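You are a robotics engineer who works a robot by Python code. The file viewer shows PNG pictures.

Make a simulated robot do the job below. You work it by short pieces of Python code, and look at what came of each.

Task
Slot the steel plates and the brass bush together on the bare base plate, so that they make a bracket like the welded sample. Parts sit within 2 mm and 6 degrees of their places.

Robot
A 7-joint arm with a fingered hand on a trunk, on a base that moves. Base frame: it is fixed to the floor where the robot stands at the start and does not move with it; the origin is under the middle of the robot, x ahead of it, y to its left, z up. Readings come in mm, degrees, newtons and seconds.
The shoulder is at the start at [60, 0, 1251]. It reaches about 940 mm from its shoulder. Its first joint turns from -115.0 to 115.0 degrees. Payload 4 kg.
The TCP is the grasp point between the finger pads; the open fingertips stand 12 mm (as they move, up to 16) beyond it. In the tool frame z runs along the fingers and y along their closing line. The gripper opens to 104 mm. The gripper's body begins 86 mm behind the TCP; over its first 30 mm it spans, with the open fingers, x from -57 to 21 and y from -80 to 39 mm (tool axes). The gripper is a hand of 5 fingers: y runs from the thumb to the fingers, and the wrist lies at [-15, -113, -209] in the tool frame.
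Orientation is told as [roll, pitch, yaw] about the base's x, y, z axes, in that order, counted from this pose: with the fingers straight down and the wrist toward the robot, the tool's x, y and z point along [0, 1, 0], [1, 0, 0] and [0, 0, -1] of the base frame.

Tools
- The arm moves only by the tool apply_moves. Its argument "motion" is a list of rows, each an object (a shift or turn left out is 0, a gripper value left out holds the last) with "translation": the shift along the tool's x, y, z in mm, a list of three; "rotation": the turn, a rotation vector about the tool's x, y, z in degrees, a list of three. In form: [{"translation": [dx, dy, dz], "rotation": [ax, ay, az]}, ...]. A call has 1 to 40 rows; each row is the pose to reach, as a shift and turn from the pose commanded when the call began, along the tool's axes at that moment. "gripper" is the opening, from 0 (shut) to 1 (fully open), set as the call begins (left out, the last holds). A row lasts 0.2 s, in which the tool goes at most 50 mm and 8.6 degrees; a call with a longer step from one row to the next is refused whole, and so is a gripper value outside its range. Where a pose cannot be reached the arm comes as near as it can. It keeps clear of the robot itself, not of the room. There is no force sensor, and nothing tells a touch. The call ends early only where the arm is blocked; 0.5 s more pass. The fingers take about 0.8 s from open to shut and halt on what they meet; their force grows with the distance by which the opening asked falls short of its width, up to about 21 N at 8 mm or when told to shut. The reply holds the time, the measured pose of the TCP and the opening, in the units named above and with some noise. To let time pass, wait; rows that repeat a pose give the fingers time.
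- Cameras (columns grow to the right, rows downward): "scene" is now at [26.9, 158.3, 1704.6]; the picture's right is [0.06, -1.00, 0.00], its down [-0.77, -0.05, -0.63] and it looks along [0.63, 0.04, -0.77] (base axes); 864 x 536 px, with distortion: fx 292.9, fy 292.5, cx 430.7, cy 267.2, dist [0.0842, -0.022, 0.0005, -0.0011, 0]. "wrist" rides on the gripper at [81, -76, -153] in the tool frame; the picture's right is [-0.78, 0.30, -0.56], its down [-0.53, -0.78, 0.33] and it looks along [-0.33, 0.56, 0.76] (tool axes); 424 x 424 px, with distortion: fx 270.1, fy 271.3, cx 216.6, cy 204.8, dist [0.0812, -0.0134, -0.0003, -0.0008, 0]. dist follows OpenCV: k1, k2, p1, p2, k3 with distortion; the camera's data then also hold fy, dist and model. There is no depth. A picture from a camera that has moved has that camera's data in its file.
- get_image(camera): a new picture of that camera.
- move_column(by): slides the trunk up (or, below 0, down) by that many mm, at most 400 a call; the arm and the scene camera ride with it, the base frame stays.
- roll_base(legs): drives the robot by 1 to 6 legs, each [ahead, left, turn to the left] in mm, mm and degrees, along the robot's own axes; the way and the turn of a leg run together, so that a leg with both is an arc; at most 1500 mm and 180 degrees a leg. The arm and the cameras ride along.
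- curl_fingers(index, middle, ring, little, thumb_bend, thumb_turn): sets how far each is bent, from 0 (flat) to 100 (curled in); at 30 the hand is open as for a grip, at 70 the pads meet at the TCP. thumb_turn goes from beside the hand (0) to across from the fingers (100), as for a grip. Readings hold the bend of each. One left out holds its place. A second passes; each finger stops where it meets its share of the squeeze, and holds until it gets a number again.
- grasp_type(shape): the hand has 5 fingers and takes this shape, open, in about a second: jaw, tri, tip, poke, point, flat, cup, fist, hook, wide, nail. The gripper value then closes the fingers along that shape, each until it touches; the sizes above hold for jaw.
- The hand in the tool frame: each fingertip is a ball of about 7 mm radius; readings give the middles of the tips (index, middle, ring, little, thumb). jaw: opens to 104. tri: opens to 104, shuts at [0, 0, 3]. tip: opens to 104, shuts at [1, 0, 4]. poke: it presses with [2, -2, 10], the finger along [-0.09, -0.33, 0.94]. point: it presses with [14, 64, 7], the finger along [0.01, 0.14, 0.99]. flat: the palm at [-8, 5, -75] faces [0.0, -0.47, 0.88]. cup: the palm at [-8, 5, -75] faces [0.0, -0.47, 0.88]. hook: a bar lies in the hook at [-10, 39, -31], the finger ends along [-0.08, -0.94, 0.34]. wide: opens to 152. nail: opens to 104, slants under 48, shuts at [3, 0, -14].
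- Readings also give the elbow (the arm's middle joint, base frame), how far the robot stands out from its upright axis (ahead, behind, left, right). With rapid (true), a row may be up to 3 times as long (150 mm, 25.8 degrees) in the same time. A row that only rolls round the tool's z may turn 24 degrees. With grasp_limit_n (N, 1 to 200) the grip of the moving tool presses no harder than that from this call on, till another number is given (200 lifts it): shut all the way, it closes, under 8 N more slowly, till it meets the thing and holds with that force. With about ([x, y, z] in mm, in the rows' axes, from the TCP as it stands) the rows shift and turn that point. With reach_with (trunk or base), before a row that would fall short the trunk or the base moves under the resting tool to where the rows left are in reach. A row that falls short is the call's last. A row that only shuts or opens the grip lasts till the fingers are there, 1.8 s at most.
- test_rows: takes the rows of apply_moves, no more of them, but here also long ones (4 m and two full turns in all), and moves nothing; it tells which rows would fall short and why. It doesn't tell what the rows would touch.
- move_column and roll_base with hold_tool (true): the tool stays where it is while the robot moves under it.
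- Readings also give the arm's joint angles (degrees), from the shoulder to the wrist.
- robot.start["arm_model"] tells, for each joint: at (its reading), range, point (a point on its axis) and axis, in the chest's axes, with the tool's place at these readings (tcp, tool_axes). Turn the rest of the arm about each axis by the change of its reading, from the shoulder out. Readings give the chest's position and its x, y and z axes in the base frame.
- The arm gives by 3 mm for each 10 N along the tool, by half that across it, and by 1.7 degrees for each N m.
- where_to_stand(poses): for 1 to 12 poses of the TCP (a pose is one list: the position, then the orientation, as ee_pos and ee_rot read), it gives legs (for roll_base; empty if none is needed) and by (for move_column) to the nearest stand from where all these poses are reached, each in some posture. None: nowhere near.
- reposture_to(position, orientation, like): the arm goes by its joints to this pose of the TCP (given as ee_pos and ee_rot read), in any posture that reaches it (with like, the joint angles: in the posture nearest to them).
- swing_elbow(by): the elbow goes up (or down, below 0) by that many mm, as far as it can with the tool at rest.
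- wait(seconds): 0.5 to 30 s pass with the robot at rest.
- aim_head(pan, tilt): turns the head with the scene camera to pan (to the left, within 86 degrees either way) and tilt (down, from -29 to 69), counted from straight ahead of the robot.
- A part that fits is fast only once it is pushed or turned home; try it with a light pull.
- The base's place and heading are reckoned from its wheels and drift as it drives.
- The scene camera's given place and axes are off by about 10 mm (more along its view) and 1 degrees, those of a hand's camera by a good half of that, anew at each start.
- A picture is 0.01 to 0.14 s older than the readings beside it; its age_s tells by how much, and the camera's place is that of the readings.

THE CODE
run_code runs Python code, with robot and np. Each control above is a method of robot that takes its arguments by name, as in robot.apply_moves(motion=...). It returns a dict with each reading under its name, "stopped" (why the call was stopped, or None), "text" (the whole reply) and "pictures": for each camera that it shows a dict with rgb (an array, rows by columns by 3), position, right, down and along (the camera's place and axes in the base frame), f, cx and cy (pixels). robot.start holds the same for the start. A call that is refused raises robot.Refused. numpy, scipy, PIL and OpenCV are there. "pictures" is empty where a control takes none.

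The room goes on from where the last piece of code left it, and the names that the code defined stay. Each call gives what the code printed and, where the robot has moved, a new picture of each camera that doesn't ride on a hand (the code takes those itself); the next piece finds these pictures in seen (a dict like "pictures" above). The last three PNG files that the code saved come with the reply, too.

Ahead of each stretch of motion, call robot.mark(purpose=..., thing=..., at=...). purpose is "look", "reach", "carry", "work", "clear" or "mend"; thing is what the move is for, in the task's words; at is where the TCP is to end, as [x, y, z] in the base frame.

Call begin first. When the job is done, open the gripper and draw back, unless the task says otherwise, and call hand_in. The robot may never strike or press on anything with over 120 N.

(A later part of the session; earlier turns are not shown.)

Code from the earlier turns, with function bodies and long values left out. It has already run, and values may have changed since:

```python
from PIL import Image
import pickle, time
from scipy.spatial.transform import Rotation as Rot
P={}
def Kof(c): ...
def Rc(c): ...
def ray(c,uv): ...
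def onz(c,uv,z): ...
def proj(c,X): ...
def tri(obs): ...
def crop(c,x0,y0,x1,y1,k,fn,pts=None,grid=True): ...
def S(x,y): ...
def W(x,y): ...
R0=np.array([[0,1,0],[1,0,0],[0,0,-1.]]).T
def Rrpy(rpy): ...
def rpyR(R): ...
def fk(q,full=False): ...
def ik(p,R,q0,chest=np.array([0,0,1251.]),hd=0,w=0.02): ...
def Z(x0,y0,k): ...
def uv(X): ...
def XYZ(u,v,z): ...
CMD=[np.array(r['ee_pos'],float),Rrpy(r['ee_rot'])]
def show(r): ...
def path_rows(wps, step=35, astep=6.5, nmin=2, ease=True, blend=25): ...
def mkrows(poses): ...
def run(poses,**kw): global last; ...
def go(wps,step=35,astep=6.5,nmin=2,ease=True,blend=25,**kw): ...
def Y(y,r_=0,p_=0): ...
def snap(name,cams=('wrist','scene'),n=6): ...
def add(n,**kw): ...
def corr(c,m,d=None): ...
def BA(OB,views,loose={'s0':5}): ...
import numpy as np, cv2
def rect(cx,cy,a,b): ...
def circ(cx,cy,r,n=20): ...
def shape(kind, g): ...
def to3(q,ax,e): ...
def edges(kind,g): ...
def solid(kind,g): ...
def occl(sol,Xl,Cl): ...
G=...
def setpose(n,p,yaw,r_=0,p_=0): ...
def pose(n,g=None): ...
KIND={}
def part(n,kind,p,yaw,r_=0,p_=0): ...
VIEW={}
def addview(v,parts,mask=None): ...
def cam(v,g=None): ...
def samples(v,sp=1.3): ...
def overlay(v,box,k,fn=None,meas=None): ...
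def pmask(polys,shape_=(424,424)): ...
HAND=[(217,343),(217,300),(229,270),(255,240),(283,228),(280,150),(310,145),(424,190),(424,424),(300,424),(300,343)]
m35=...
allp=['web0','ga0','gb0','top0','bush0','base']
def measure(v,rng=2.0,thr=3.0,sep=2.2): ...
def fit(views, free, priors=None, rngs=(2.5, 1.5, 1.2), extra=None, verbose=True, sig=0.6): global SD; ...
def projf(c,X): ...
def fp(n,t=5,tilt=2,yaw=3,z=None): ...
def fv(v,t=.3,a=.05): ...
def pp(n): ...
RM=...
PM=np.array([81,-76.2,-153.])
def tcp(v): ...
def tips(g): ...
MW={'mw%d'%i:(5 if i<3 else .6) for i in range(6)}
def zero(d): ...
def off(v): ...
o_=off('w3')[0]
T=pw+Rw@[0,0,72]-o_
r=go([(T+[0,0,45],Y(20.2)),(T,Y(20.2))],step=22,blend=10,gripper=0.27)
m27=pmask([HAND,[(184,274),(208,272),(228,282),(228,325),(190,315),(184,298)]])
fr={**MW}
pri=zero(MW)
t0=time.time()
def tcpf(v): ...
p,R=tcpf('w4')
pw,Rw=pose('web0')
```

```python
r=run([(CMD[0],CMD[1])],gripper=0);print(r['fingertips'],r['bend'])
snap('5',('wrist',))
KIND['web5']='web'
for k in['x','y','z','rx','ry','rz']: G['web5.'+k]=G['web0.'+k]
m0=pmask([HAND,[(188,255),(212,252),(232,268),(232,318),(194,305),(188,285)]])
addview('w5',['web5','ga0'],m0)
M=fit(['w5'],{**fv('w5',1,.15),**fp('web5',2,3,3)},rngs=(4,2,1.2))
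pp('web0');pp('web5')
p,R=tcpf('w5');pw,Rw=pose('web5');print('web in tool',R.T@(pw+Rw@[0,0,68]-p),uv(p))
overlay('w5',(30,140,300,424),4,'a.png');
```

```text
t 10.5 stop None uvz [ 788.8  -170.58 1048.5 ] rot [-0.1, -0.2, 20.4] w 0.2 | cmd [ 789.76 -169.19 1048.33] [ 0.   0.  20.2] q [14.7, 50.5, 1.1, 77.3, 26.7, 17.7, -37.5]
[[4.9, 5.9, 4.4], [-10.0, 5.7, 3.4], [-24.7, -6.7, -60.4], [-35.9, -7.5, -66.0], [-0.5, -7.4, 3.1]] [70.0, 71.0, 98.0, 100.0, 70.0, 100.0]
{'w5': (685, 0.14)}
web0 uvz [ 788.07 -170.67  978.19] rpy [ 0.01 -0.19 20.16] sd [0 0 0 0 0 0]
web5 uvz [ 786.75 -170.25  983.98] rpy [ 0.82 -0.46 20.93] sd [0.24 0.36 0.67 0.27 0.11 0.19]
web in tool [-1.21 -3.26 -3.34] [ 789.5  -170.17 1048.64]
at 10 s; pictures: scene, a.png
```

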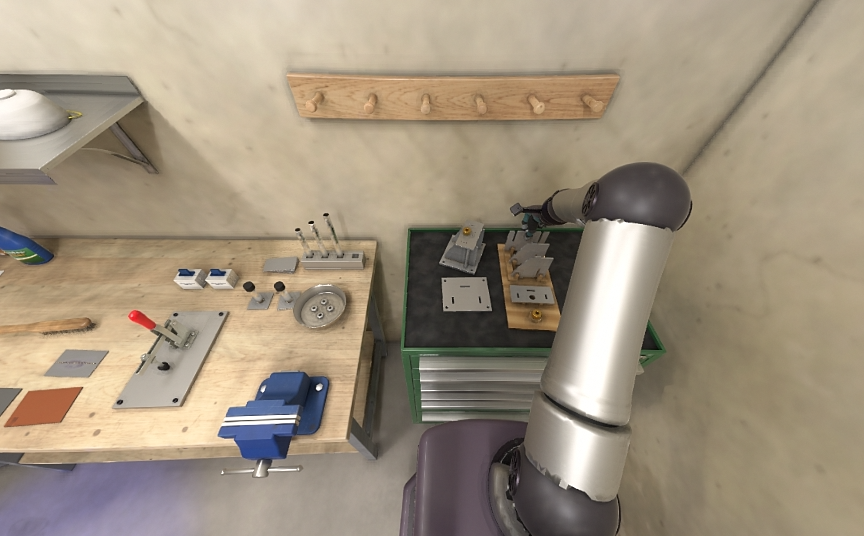

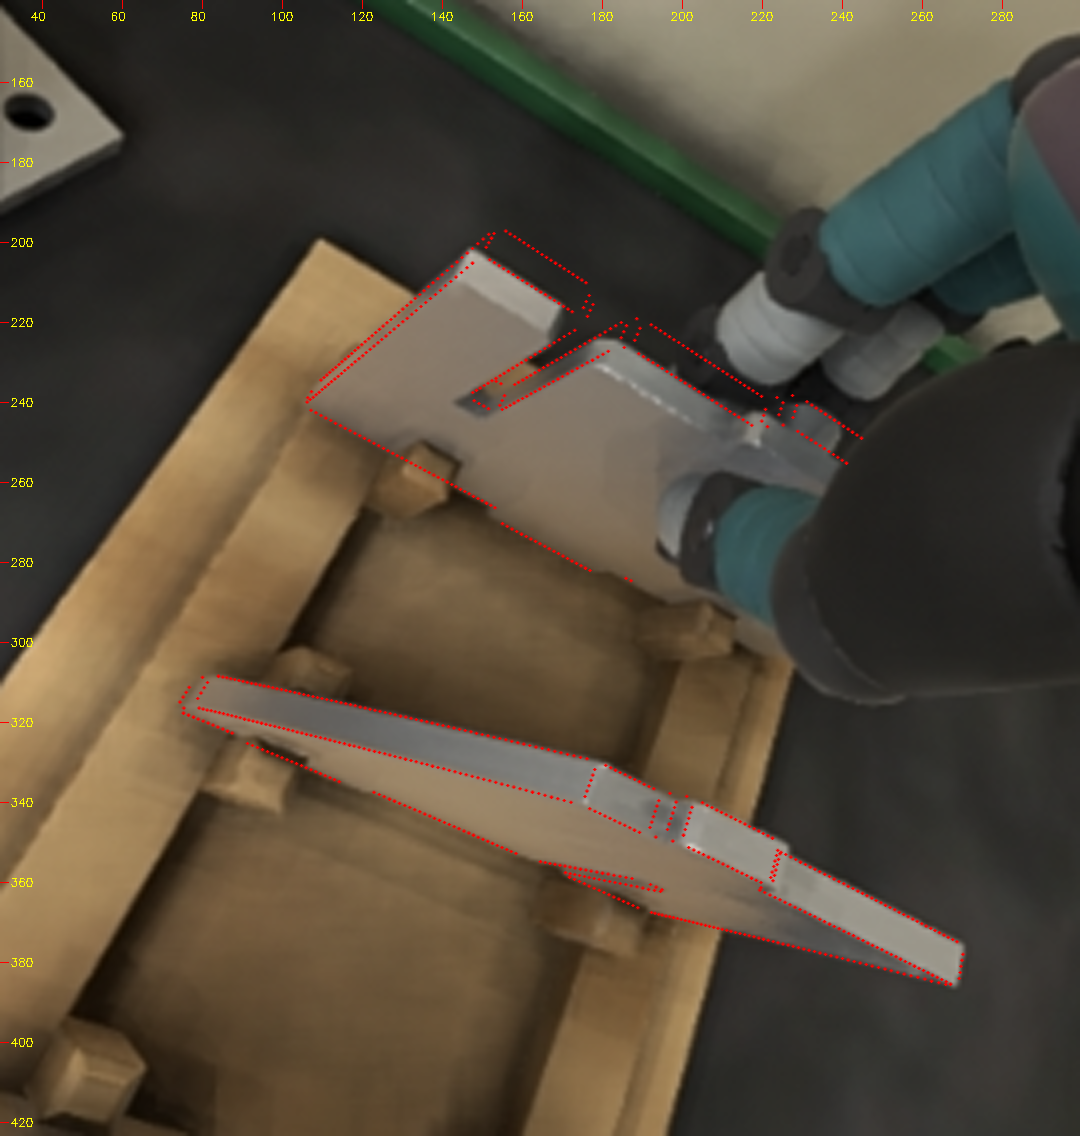

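```python
for k in['x','y','z','rx','ry','rz']: G['web5.'+k]=G['web0.'+k]
G['web5.ry']=-2.8
fr={**fv('w5',1,.15),**fp('web5',2,3,3,z=.3)}
M=fit(['w5'],fr,rngs=(2.5,1.5,1.2))
pp('web0');pp('web5')
def intool(n,v,loc=(0,0,68)):
    p,R=tcpf(v);pw,Rw=pose(n);return R.T@(pw+Rw@loc-p),Rot.from_matrix((R@R0.T).T@Rw).as_euler('xyz',degrees=True)
print(intool('web5','w5'),intool('web0','w4'))
overlay('w5',(90,180,260,310),6,'a.png');
```

```text
{'w5': (716, 0.12)}
web0 uvz [ 788.07 -170.67  978.19] rpy [ 0.01 -0.19 20.16] sd [0 0 0 0 0 0]
web5 uvz [ 788.46 -170.91  978.15] rpy [-0.07 -2.75 20.33] sd [0.18 0.4  0.27 0.26 0.07 0.16]
(array([-0.83, -4.24,  2.79]), array([ 0.07, -2.57, -0.05])) (array([-0.48, -1.26,  3.12]), array([ 0.2 , -0.03, -0.22]))
at 10 s; pictures: a.png
```

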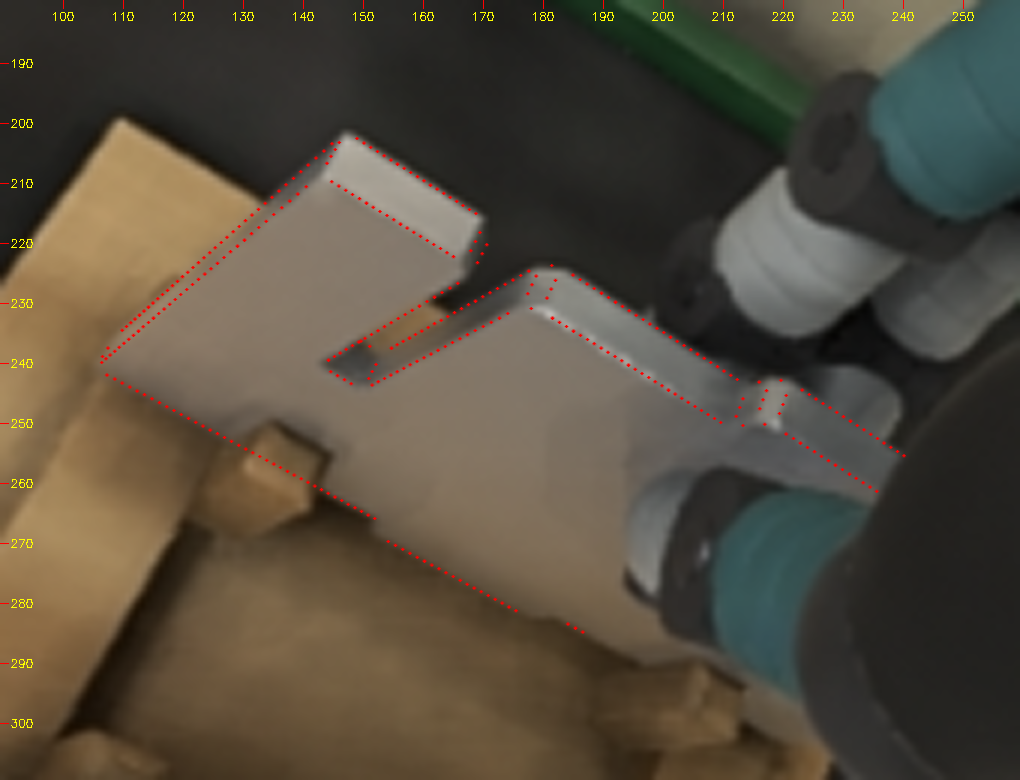

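```python
pb,Rb=pose('base');T=pb+[0,0,125]+Rb@[3,0,0]
robot.mark(purpose='carry',thing='steel web plate to the base plate',at=T.tolist())
up=CMD[0].copy();up[2]=1178;ov=T.copy();ov[2]=1178
r=go([(up,CMD[1]),(ov,Y(23.8)),(T,Y(23.8))],step=30,blend=18);print(r['fingertips'])
snap('6')
def carry(new,old,vold,vnew):
    p0,R0_=tcpf(vold);p1,R1=tcpf(vnew);p,R=pose(old);D=R1@R0_.T;KIND[new]=KIND[old]
    e=Rot.from_matrix(D@R).as_euler('xyz',degrees=True);setpose(new,p1+D@(p-p0),e[2],e[0],e[1])
addview('w6',['web6','base'],m0);carry('web6','web5','w5','w6')
overlay('w6',(0,0,424,424),2,'a.png');overlay('w6',(20,170,260,400),5,'b.png');crop(P['s6'],420,200,540,320,8,'c.png');
```

```text
t 14.9 stop None uvz [ 646.99   30.66 1098.5 ] rot [-0.1, 0.1, 23.7] w 0.2 | cmd [ 648.49   28.96 1096.51] [ 0.   0.  23.8] q [-15.9, 25.4, -9.8, 112.9, 13.9, 5.3, -8.7]
[[5.6, 1.1, 3.4], [-7.8, 6.2, 3.4], [-24.7, -4.9, -66.4], [-36.1, -5.5, -70.1], [-2.9, 0.2, -1.0]]
at 15 s; pictures: scene, a.png, b.png, c.png
```

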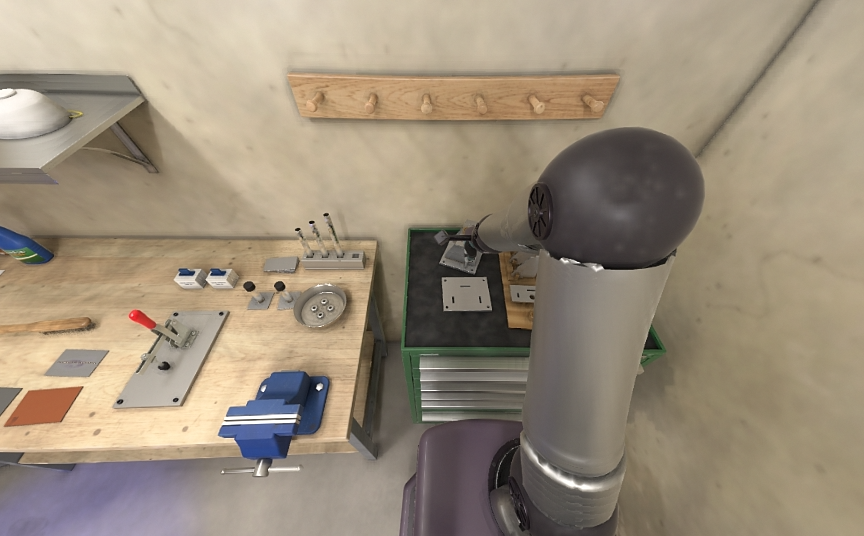

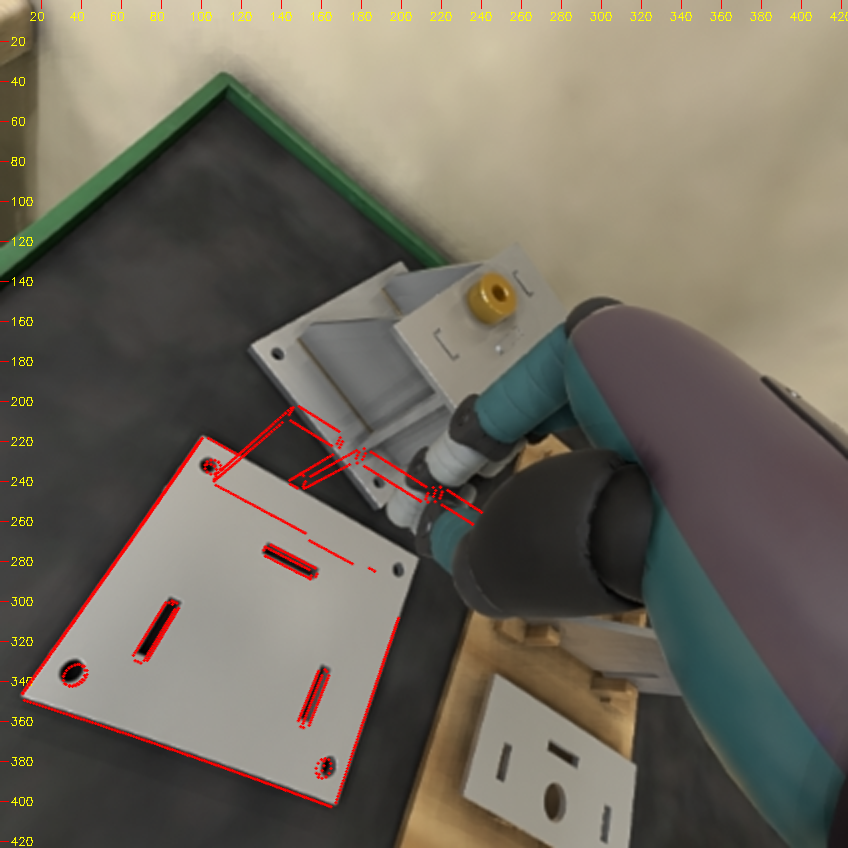

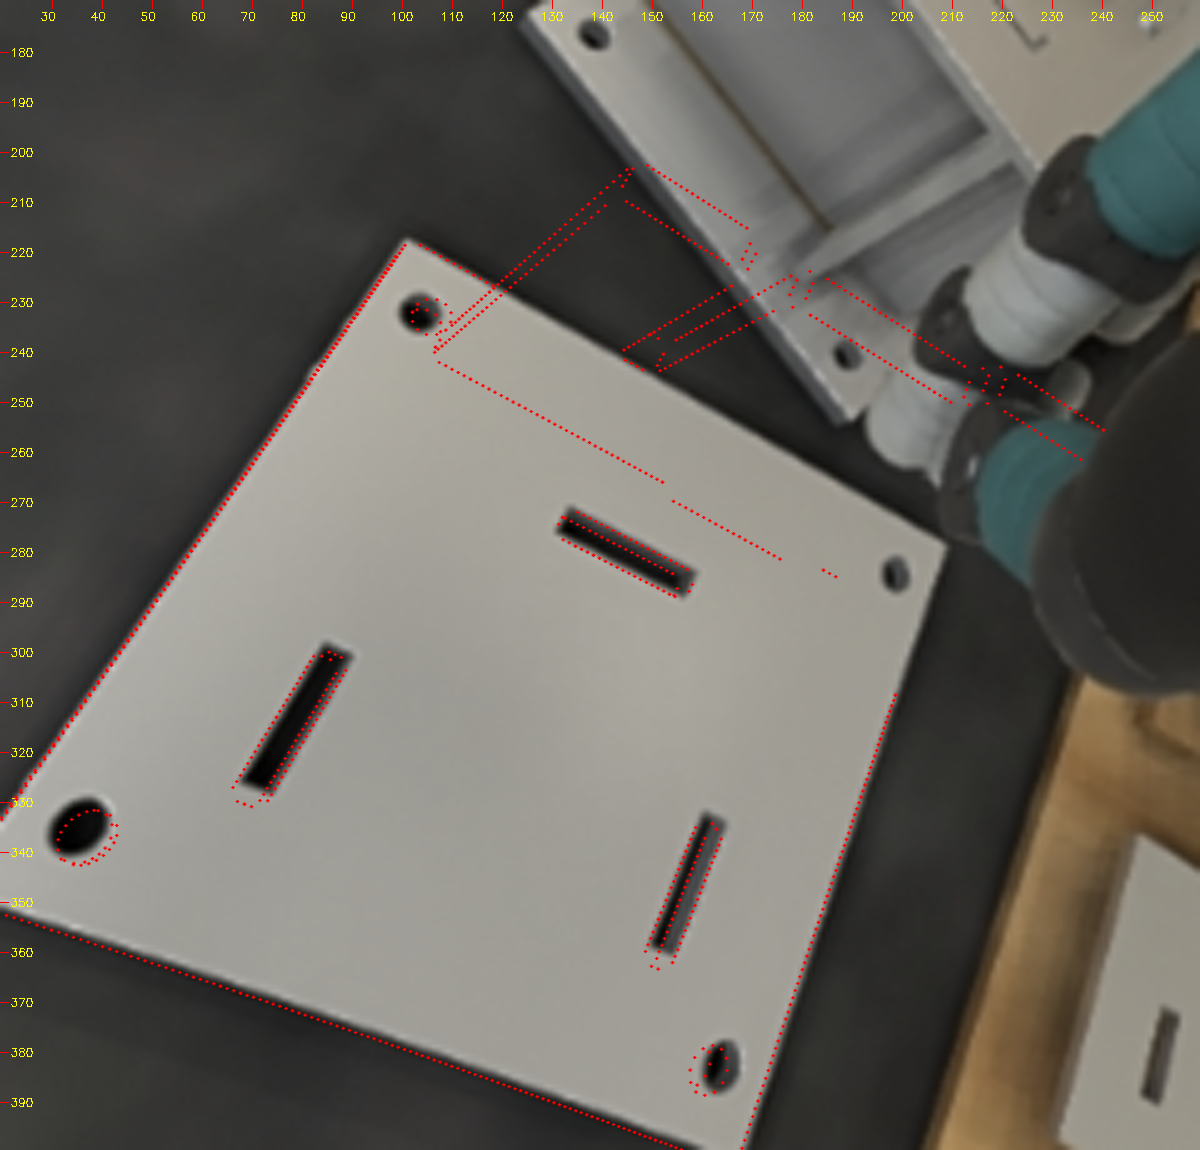

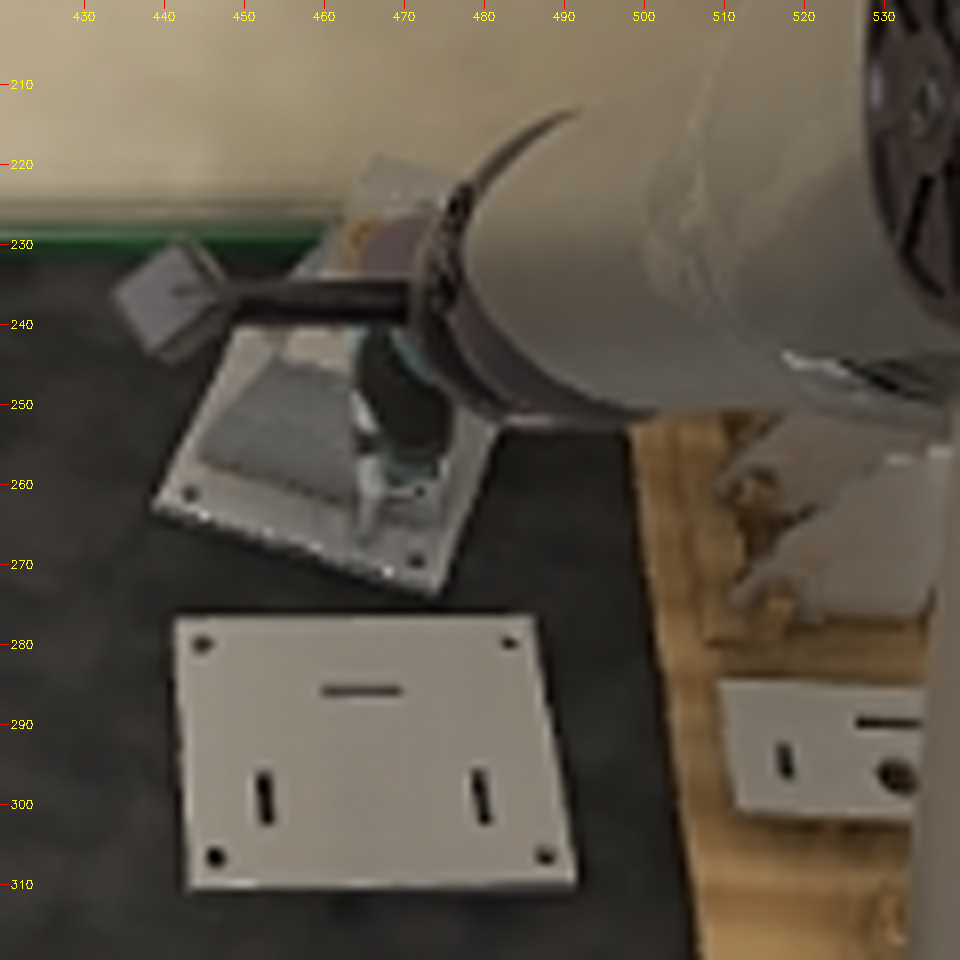

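```python
print(r['text'])
addview('w6',['web0','ga0','gb0','top0','base'],None)
a=overlay('w6',(220,180,424,424),4);b=crop(P['w6'],220,180,424,424,4,None);Image.fromarray(np.hstack([a,b])).save('a.png')
crop(P['s6'],480,200,680,370,6,'c.png');
```

```text
clock: 14.9
ee_pos: [581.1, 286.1, 1098.5]
ee_rot: [-0.1, 0.1, 23.7]
gripper_width: 0.2
shape: tri
bend: [71.0, 70.0, 100.0, 100.0, 74.0, 100.0]
fingertips: [[5.6, 1.1, 3.4], [-7.8, 6.2, 3.4], [-24.7, -4.9, -66.4], [-36.1, -5.5, -70.1], [-2.9, 0.2, -1.0]]
joint angles: [-15.9, 25.4, -9.8, 112.9, 13.9, 5.3, -8.7]
elbow: [265.5, 136.9, 1567.5]
joints allow a turn about the tool's z of: [190.0, -210.0]
trunk travel left (down, up): [-831.0, 159.0]
robot x, y, heading: [90.9, 25.9, 20.0]
stands out: [602.0, 276.0, 276.0, 276.0]
chest position: [88.9, 26.0, 1251.2]
chest axes: [[0.9389, 0.3443, -0.0014], [-0.3443, 0.9389, -0.0009], [0.001, 0.0013, 1.0]]
head pan, tilt: [3.5, 50.7]
at 15 s; pictures: a.png, c.png
```

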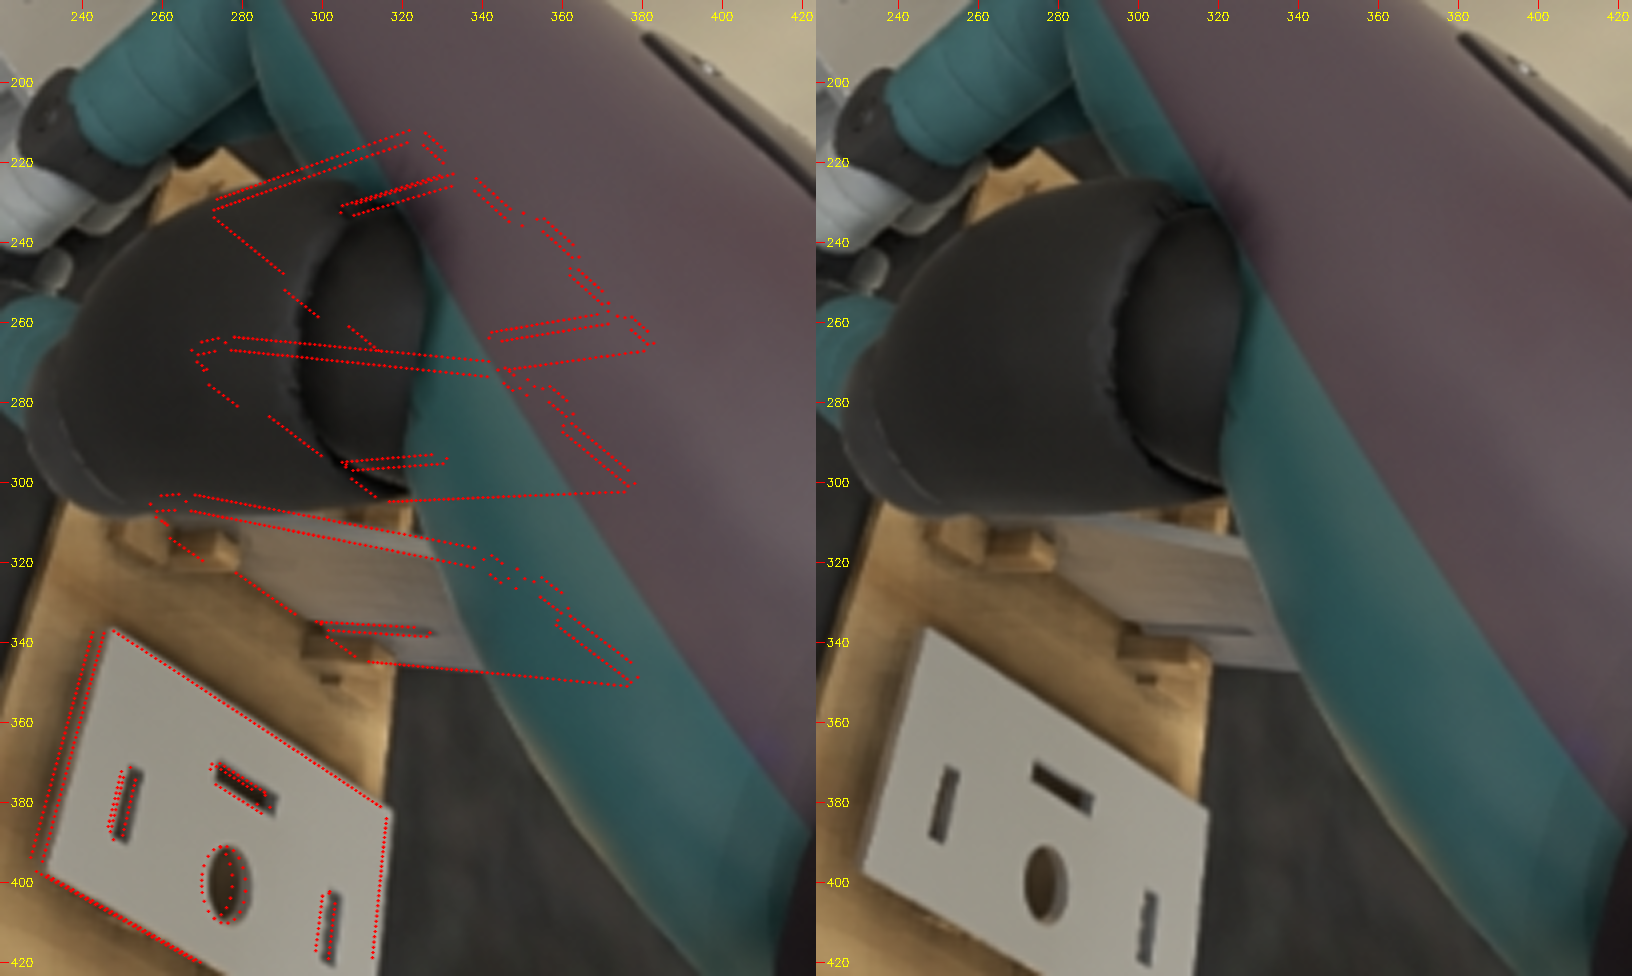

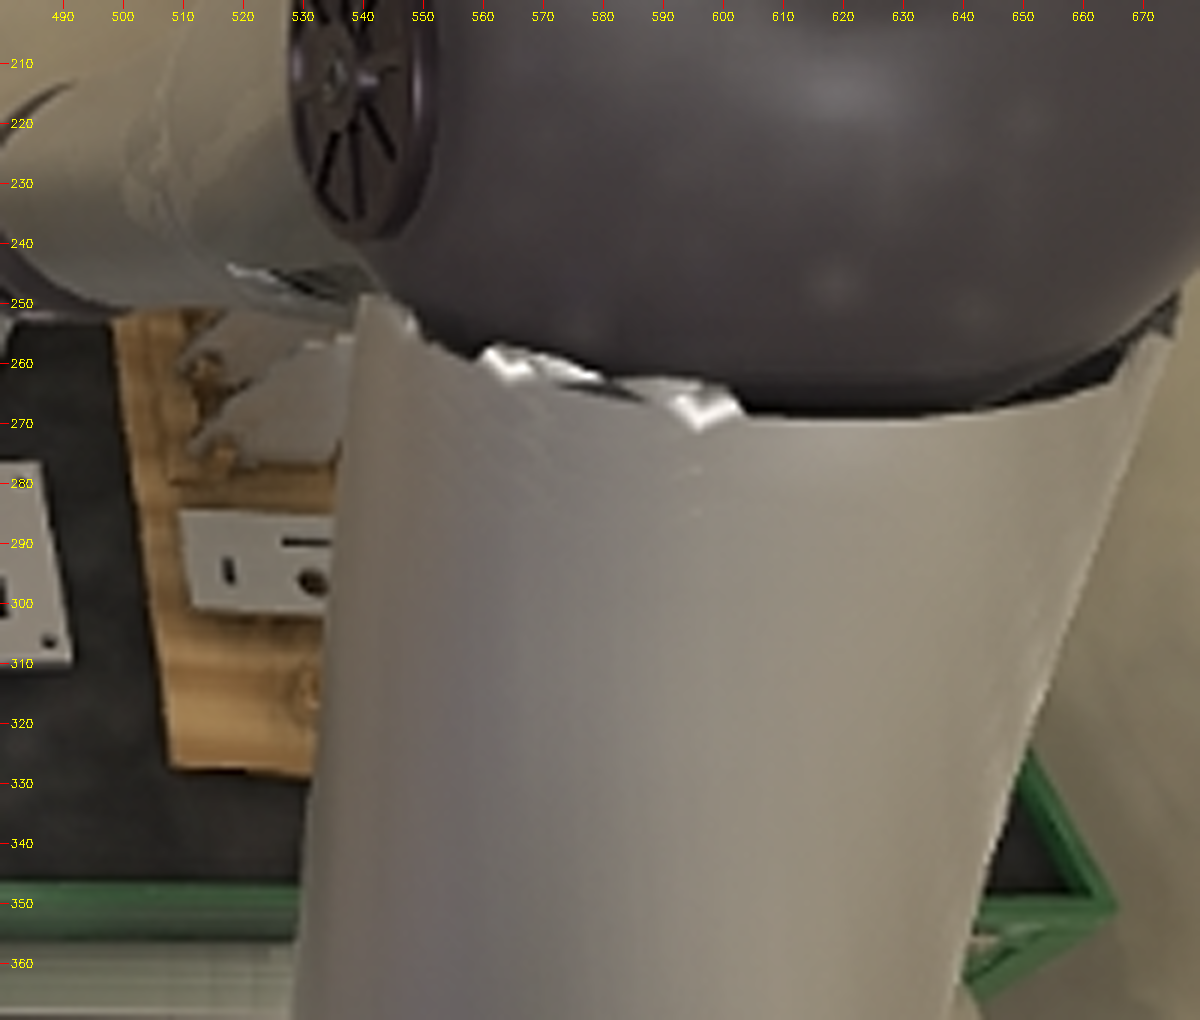

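```python
def tipov(v,box=(170,200,270,320),k=6):
    c=cam(v);p,R=tcpf(v);pts=[]
    for ft in np.array(P[v]['rd']['fingertips'])[[0,1,4]]:
        X=p+R@ft;d=X-c['position'];d/=np.linalg.norm(d);a=np.cross(d,[0,0,1]);a/=np.linalg.norm(a);b=np.cross(d,a)
        pts+=list(proj(c,[X+7*(np.cos(t)*a+np.sin(t)*b) for t in np.linspace(0,6.28,13)]+[X]))
    c2=dict(P[v]);c2['rgb']=(255*(P[v]['rgbf']/255)**.7).astype(np.uint8)
    return crop(c2,*box,k,None,pts)
Image.fromarray(np.hstack([tipov(v) for v in('w4','w5','w6')])).save('a.png')
m00=pmask([[(190,255),(205,222),(235,195),(282,155),(310,145),(424,190),(424,424),(390,424),(340,355),(320,308),(245,312),(205,275)]])
addview('w6',['gb0','top0','base'],m00)
VIEW['w1']['parts']=VIEW['w2']['parts']=allp
fr={**MW};pri=zero(MW)
for v in['w1','w2','w3','w4','w6']: fr.update(fv(v,.8,.12));pri.update(zero(fv(v)))
fr.update({k:1 for k in['bcx','bD','bW','bsl','bsw','bgy','bgl','bhi','bhr','bt','tt','tsw','tsl','tgy','tgl','thx','thr','tcx']})
for n in['web0','ga0','gb0']: fr.update(fp(n,10));pri.update({n+'.rx':0,n+'.ry':0});fr[n+'.rx']=.1;fr[n+'.ry']=.6
for n in['top0','bush0','base']: fr.update(fp(n,10,0))
G['w6_0'],G['w6_1']=0,0
M=fit(['w1','w2','w3','w4','w6'],fr,pri,extra=tips,verbose=2,rngs=(3,2,1.3))
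for n in allp: pp(n)
overlay('w6',(0,200,330,424),4,'b.png');
```

```text
{'w1': (583, 0.08), 'w2': (1129, 0.11), 'w3': (770, 0.12), 'w4': (709, 0.11), 'w6': (1083, 0.07)}
mw0=3.20(0.78), mw1=1.44(0.95), mw2=-0.21(3.06), mw3=0.17(0.15), mw4=-0.19(0.11), mw5=-0.28(0.15), w1_0=0.03(0.63), w1_1=0.00(0.63), w1_2=0.87(0.56), w1_3=0.00(0.08), w1_4=-0.02(0.09), w1_5=0.02(0.07), w2_0=0.66(0.49), w2_1=0.07(0.51), w2_2=-0.86(0.42), w2_3=-0.04(0.08), w2_4=-0.02(0.08), w2_5=-0.01(0.06), w3_0=0.45(0.44), w3_1=0.08(0.51), w3_2=0.15(0.46), w3_3=-0.05(0.09), w3_4=0.02(0.07), w3_5=0.00(0.07), w4_0=-0.78(0.45), w4_1=-0.82(0.53), w4_2=0.09(0.46), w4_3=0.00(0.09), w4_4=-0.07(0.08), w4_5=0.03(0.08), w6_0=-0.36(0.60), w6_1=0.60(0.56), w6_2=-0.22(0.52), w6_3=0.08(0.08), w6_4=0.10(0.09), w6_5=-0.03(0.07), bcx=-25.00(0.16), bD=120.42(0.21), bW=140.24(0.22), bsl=30.74(0.55), bsw=5.51(0.15), bgy=49.38(0.52), bgl=25.30(0.88), bhi=11.37(0.16), bhr=2.96(0.16), bt=7.52(0.42), tt=4.54(0.18), tsw=5.37(0.17), tsl=24.47(0.48), tgy=18.93(0.25), tgl=16.47(0.40), thx=22.86(0.19), thr=8.31(0.10), tcx=-11.86(0.14), web0.x=791.07(1.88), web0.y=157.65(0.80), web0.z=977.78(2.44), web0.rz=20.20(0.20), web0.rx=0.01(0.08), web0.ry=-0.19(0.15), ga0.x=748.09(1.87), ga0.y=115.27(0.80), ga0.z=977.49(2.43), ga0.rz=20.20(0.19), ga0.rx=0.00(0.08), ga0.ry=-0.10(0.14), gb0.x=696.38(1.88), gb0.y=96.28(0.82), gb0.z=977.67(2.43), gb0.rz=20.19(0.18), gb0.rx=-0.00(0.08), gb0.ry=-0.08(0.14), top0.x=633.18(1.88), top0.y=99.67(0.88), top0.z=985.20(2.43), top0.rz=20.17(0.18), bush0.x=556.32(1.88), bush0.y=71.33(1.01), bush0.z=995.93(2.52), bush0.rz=19.47(2.82), base.x=580.28(1.95), base.y=284.96(0.99), base.z=970.06(2.44), base.rz=24.03(0.18)
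web0 uvz [ 788.32 -170.86  977.78] rpy [ 0.01 -0.19 20.2 ] sd [1.88 0.8  2.44 0.08 0.15 0.2 ]
ga0 uvz [ 732.01 -192.59  977.49] rpy [ 0.  -0.1 20.2] sd [1.87 0.8  2.43 0.08 0.14 0.19]
gb0 uvz [ 677.01 -189.39  977.67] rpy [-0.   -0.08 20.19] sd [1.88 0.82 2.43 0.08 0.14 0.18]
top0 uvz [ 620.4  -161.08  985.2 ] rpy [ 0.    0.   20.17] sd [1.88 0.88 2.43 0.   0.   0.18]
bush0 uvz [ 538.62 -156.42  995.93] rpy [ 0.    0.   19.47] sd [1.88 1.01 2.52 0.   0.   2.82]
base uvz [645.78  29.94 970.06] rpy [ 0.    0.   24.03] sd [1.95 0.99 2.44 0.   0.   0.18]
at 15 s; pictures: a.png, b.png
```

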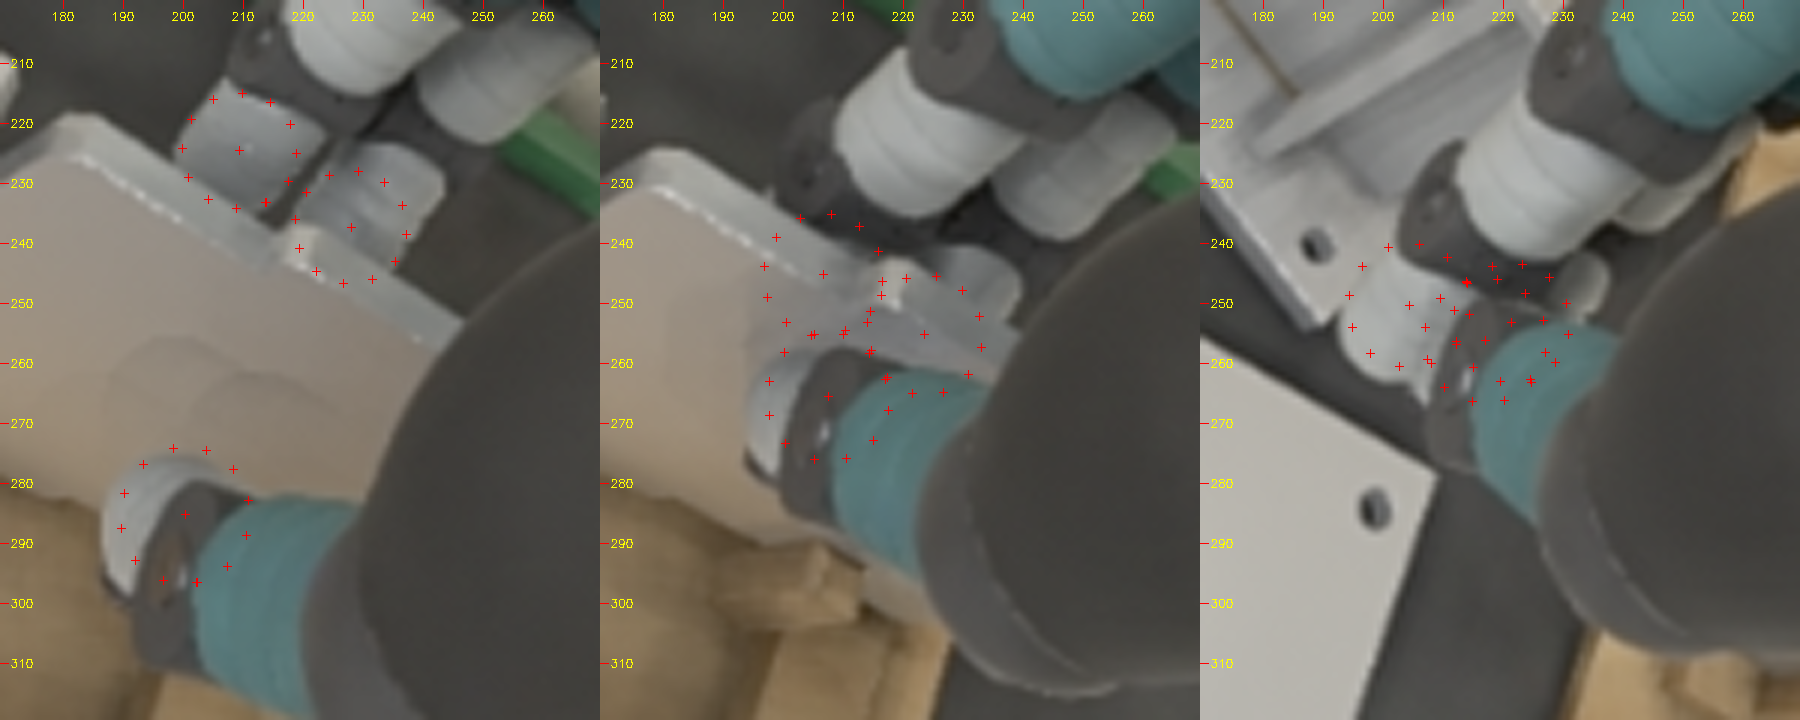

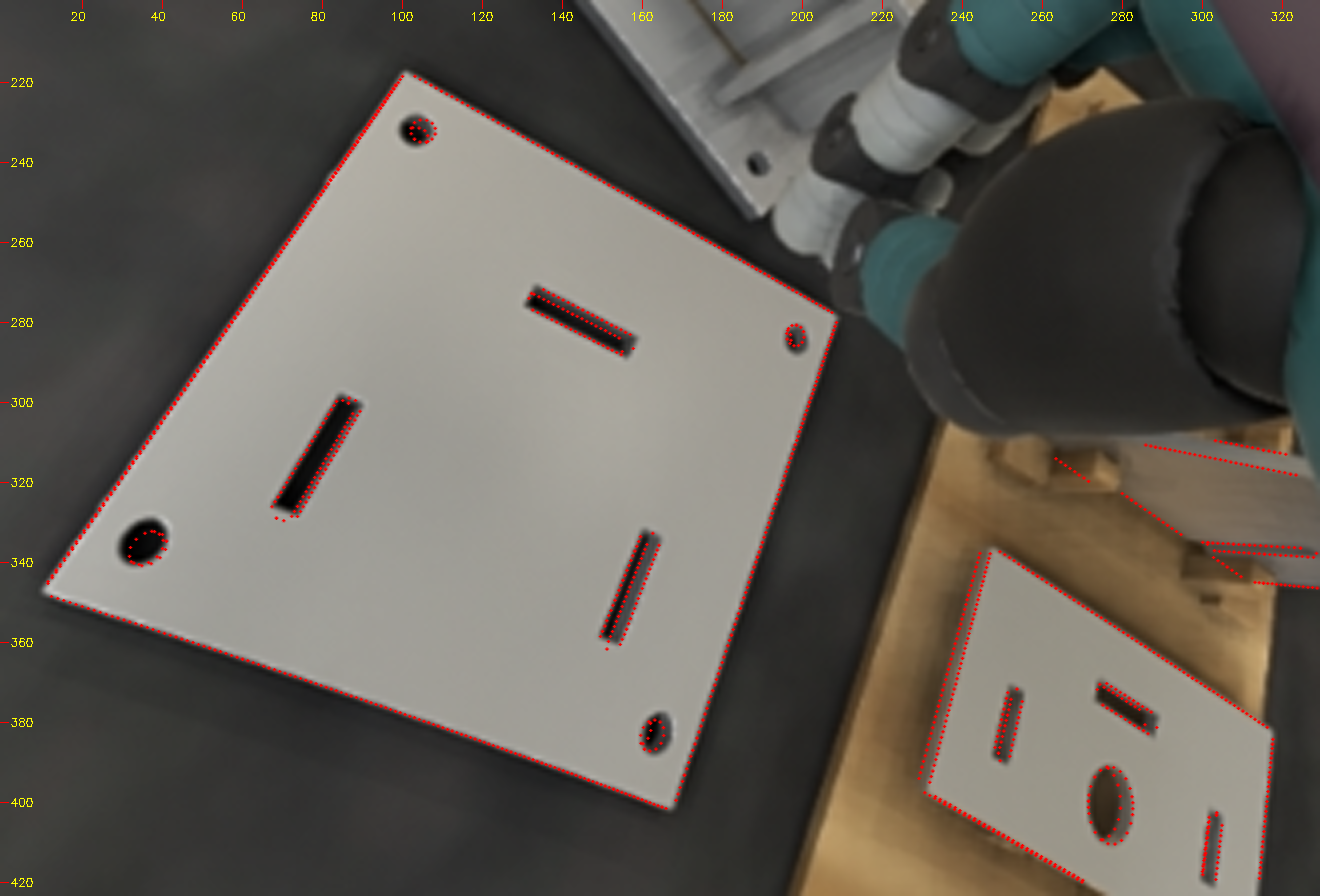

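```python
T=XYZ(775,-166,1115)
robot.mark(purpose='mend',thing='steel web plate, which slipped from the grip',at=T.tolist())
r=go([(XYZ(680,-50,1140),Y(22.5)),(T,Y(20.2))],step=35,gripper=0.27)
snap('7')
addview('w7',['web0','ga0','gb0'],m27)
overlay('w7',(0,100,324,424),3,'a.png');crop(P['s7'],470,200,590,340,7,'c.png');
```

```text
t 17.9 stop None uvz [ 775.52 -165.02 1115.8 ] rot [-0.2, -0.1, 20.5] w 25.3 | cmd [ 775. -166. 1115.] [ 0.   0.  20.2] q [15.5, 42.2, 2.3, 79.6, 18.7, 23.1, -29.6]
at 18 s; pictures: scene, a.png, c.png
```

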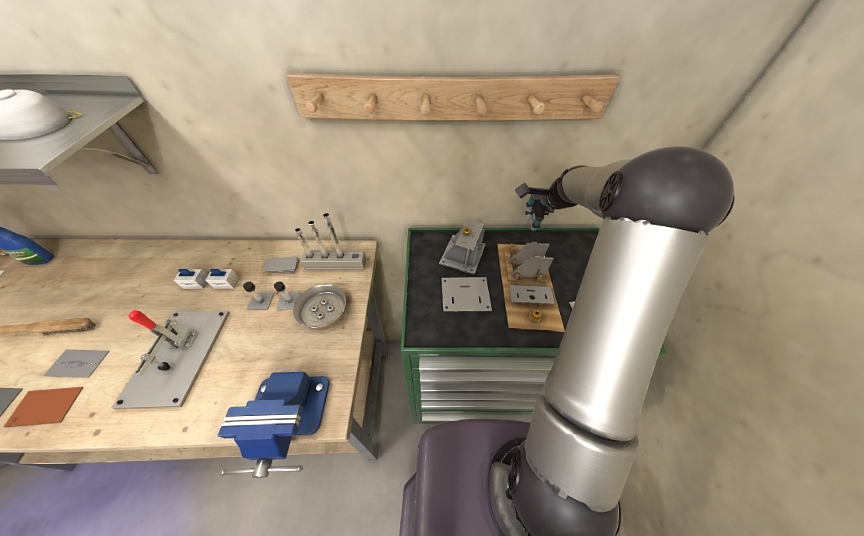

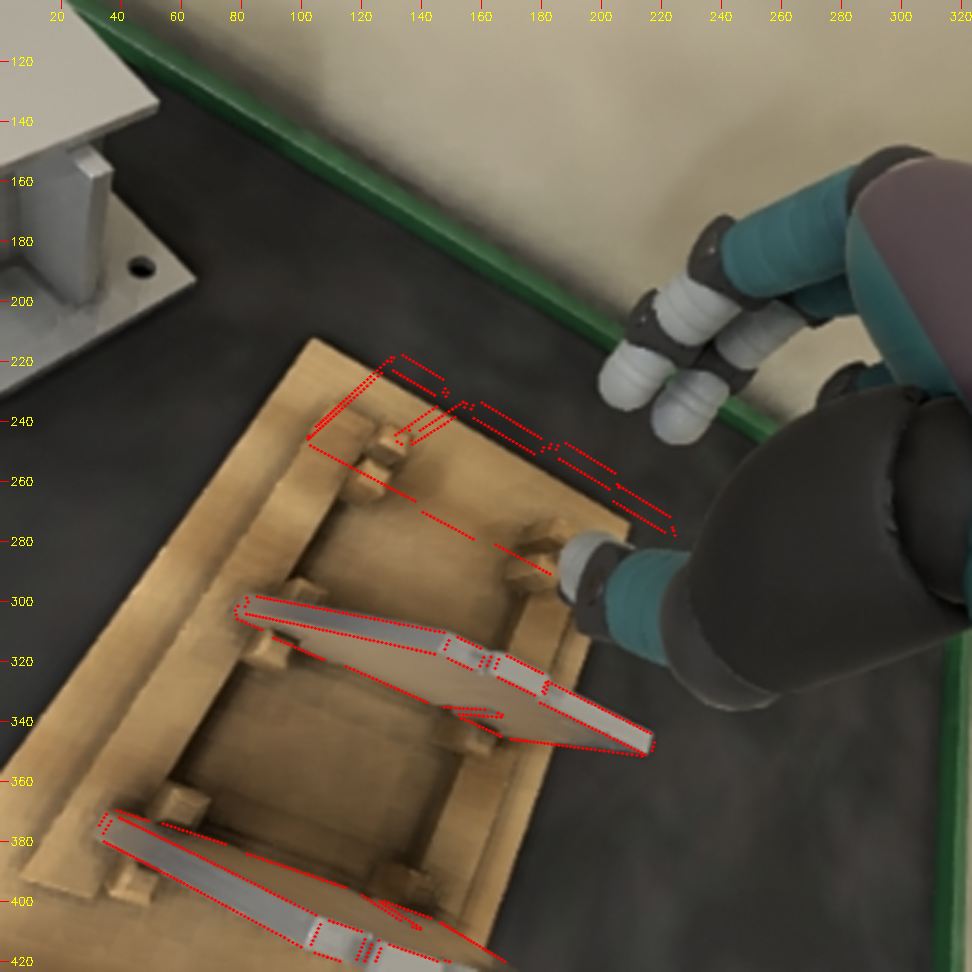

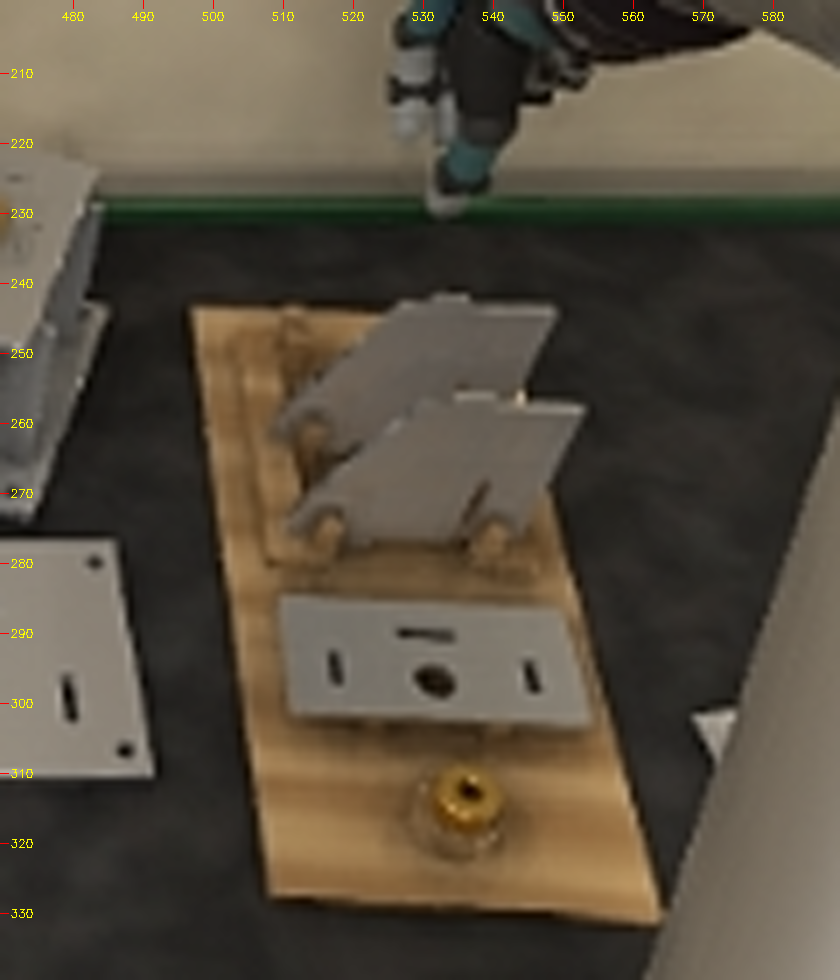

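```python
def gam(c,g=.7): return (255*(c['rgbf']/255)**g).astype(np.uint8)
crop(gam(P['w7']),0,0,424,424,2,'a.png')
Image.fromarray(np.vstack([crop(gam(P[v]),330,190,700,470,3,None) for v in('s1','s7')])).save('b.png')
crop(gam(P['w6']),0,0,424,424,2,'c.png');
```

```text
at 18 s; pictures: a.png, b.png, c.png
```

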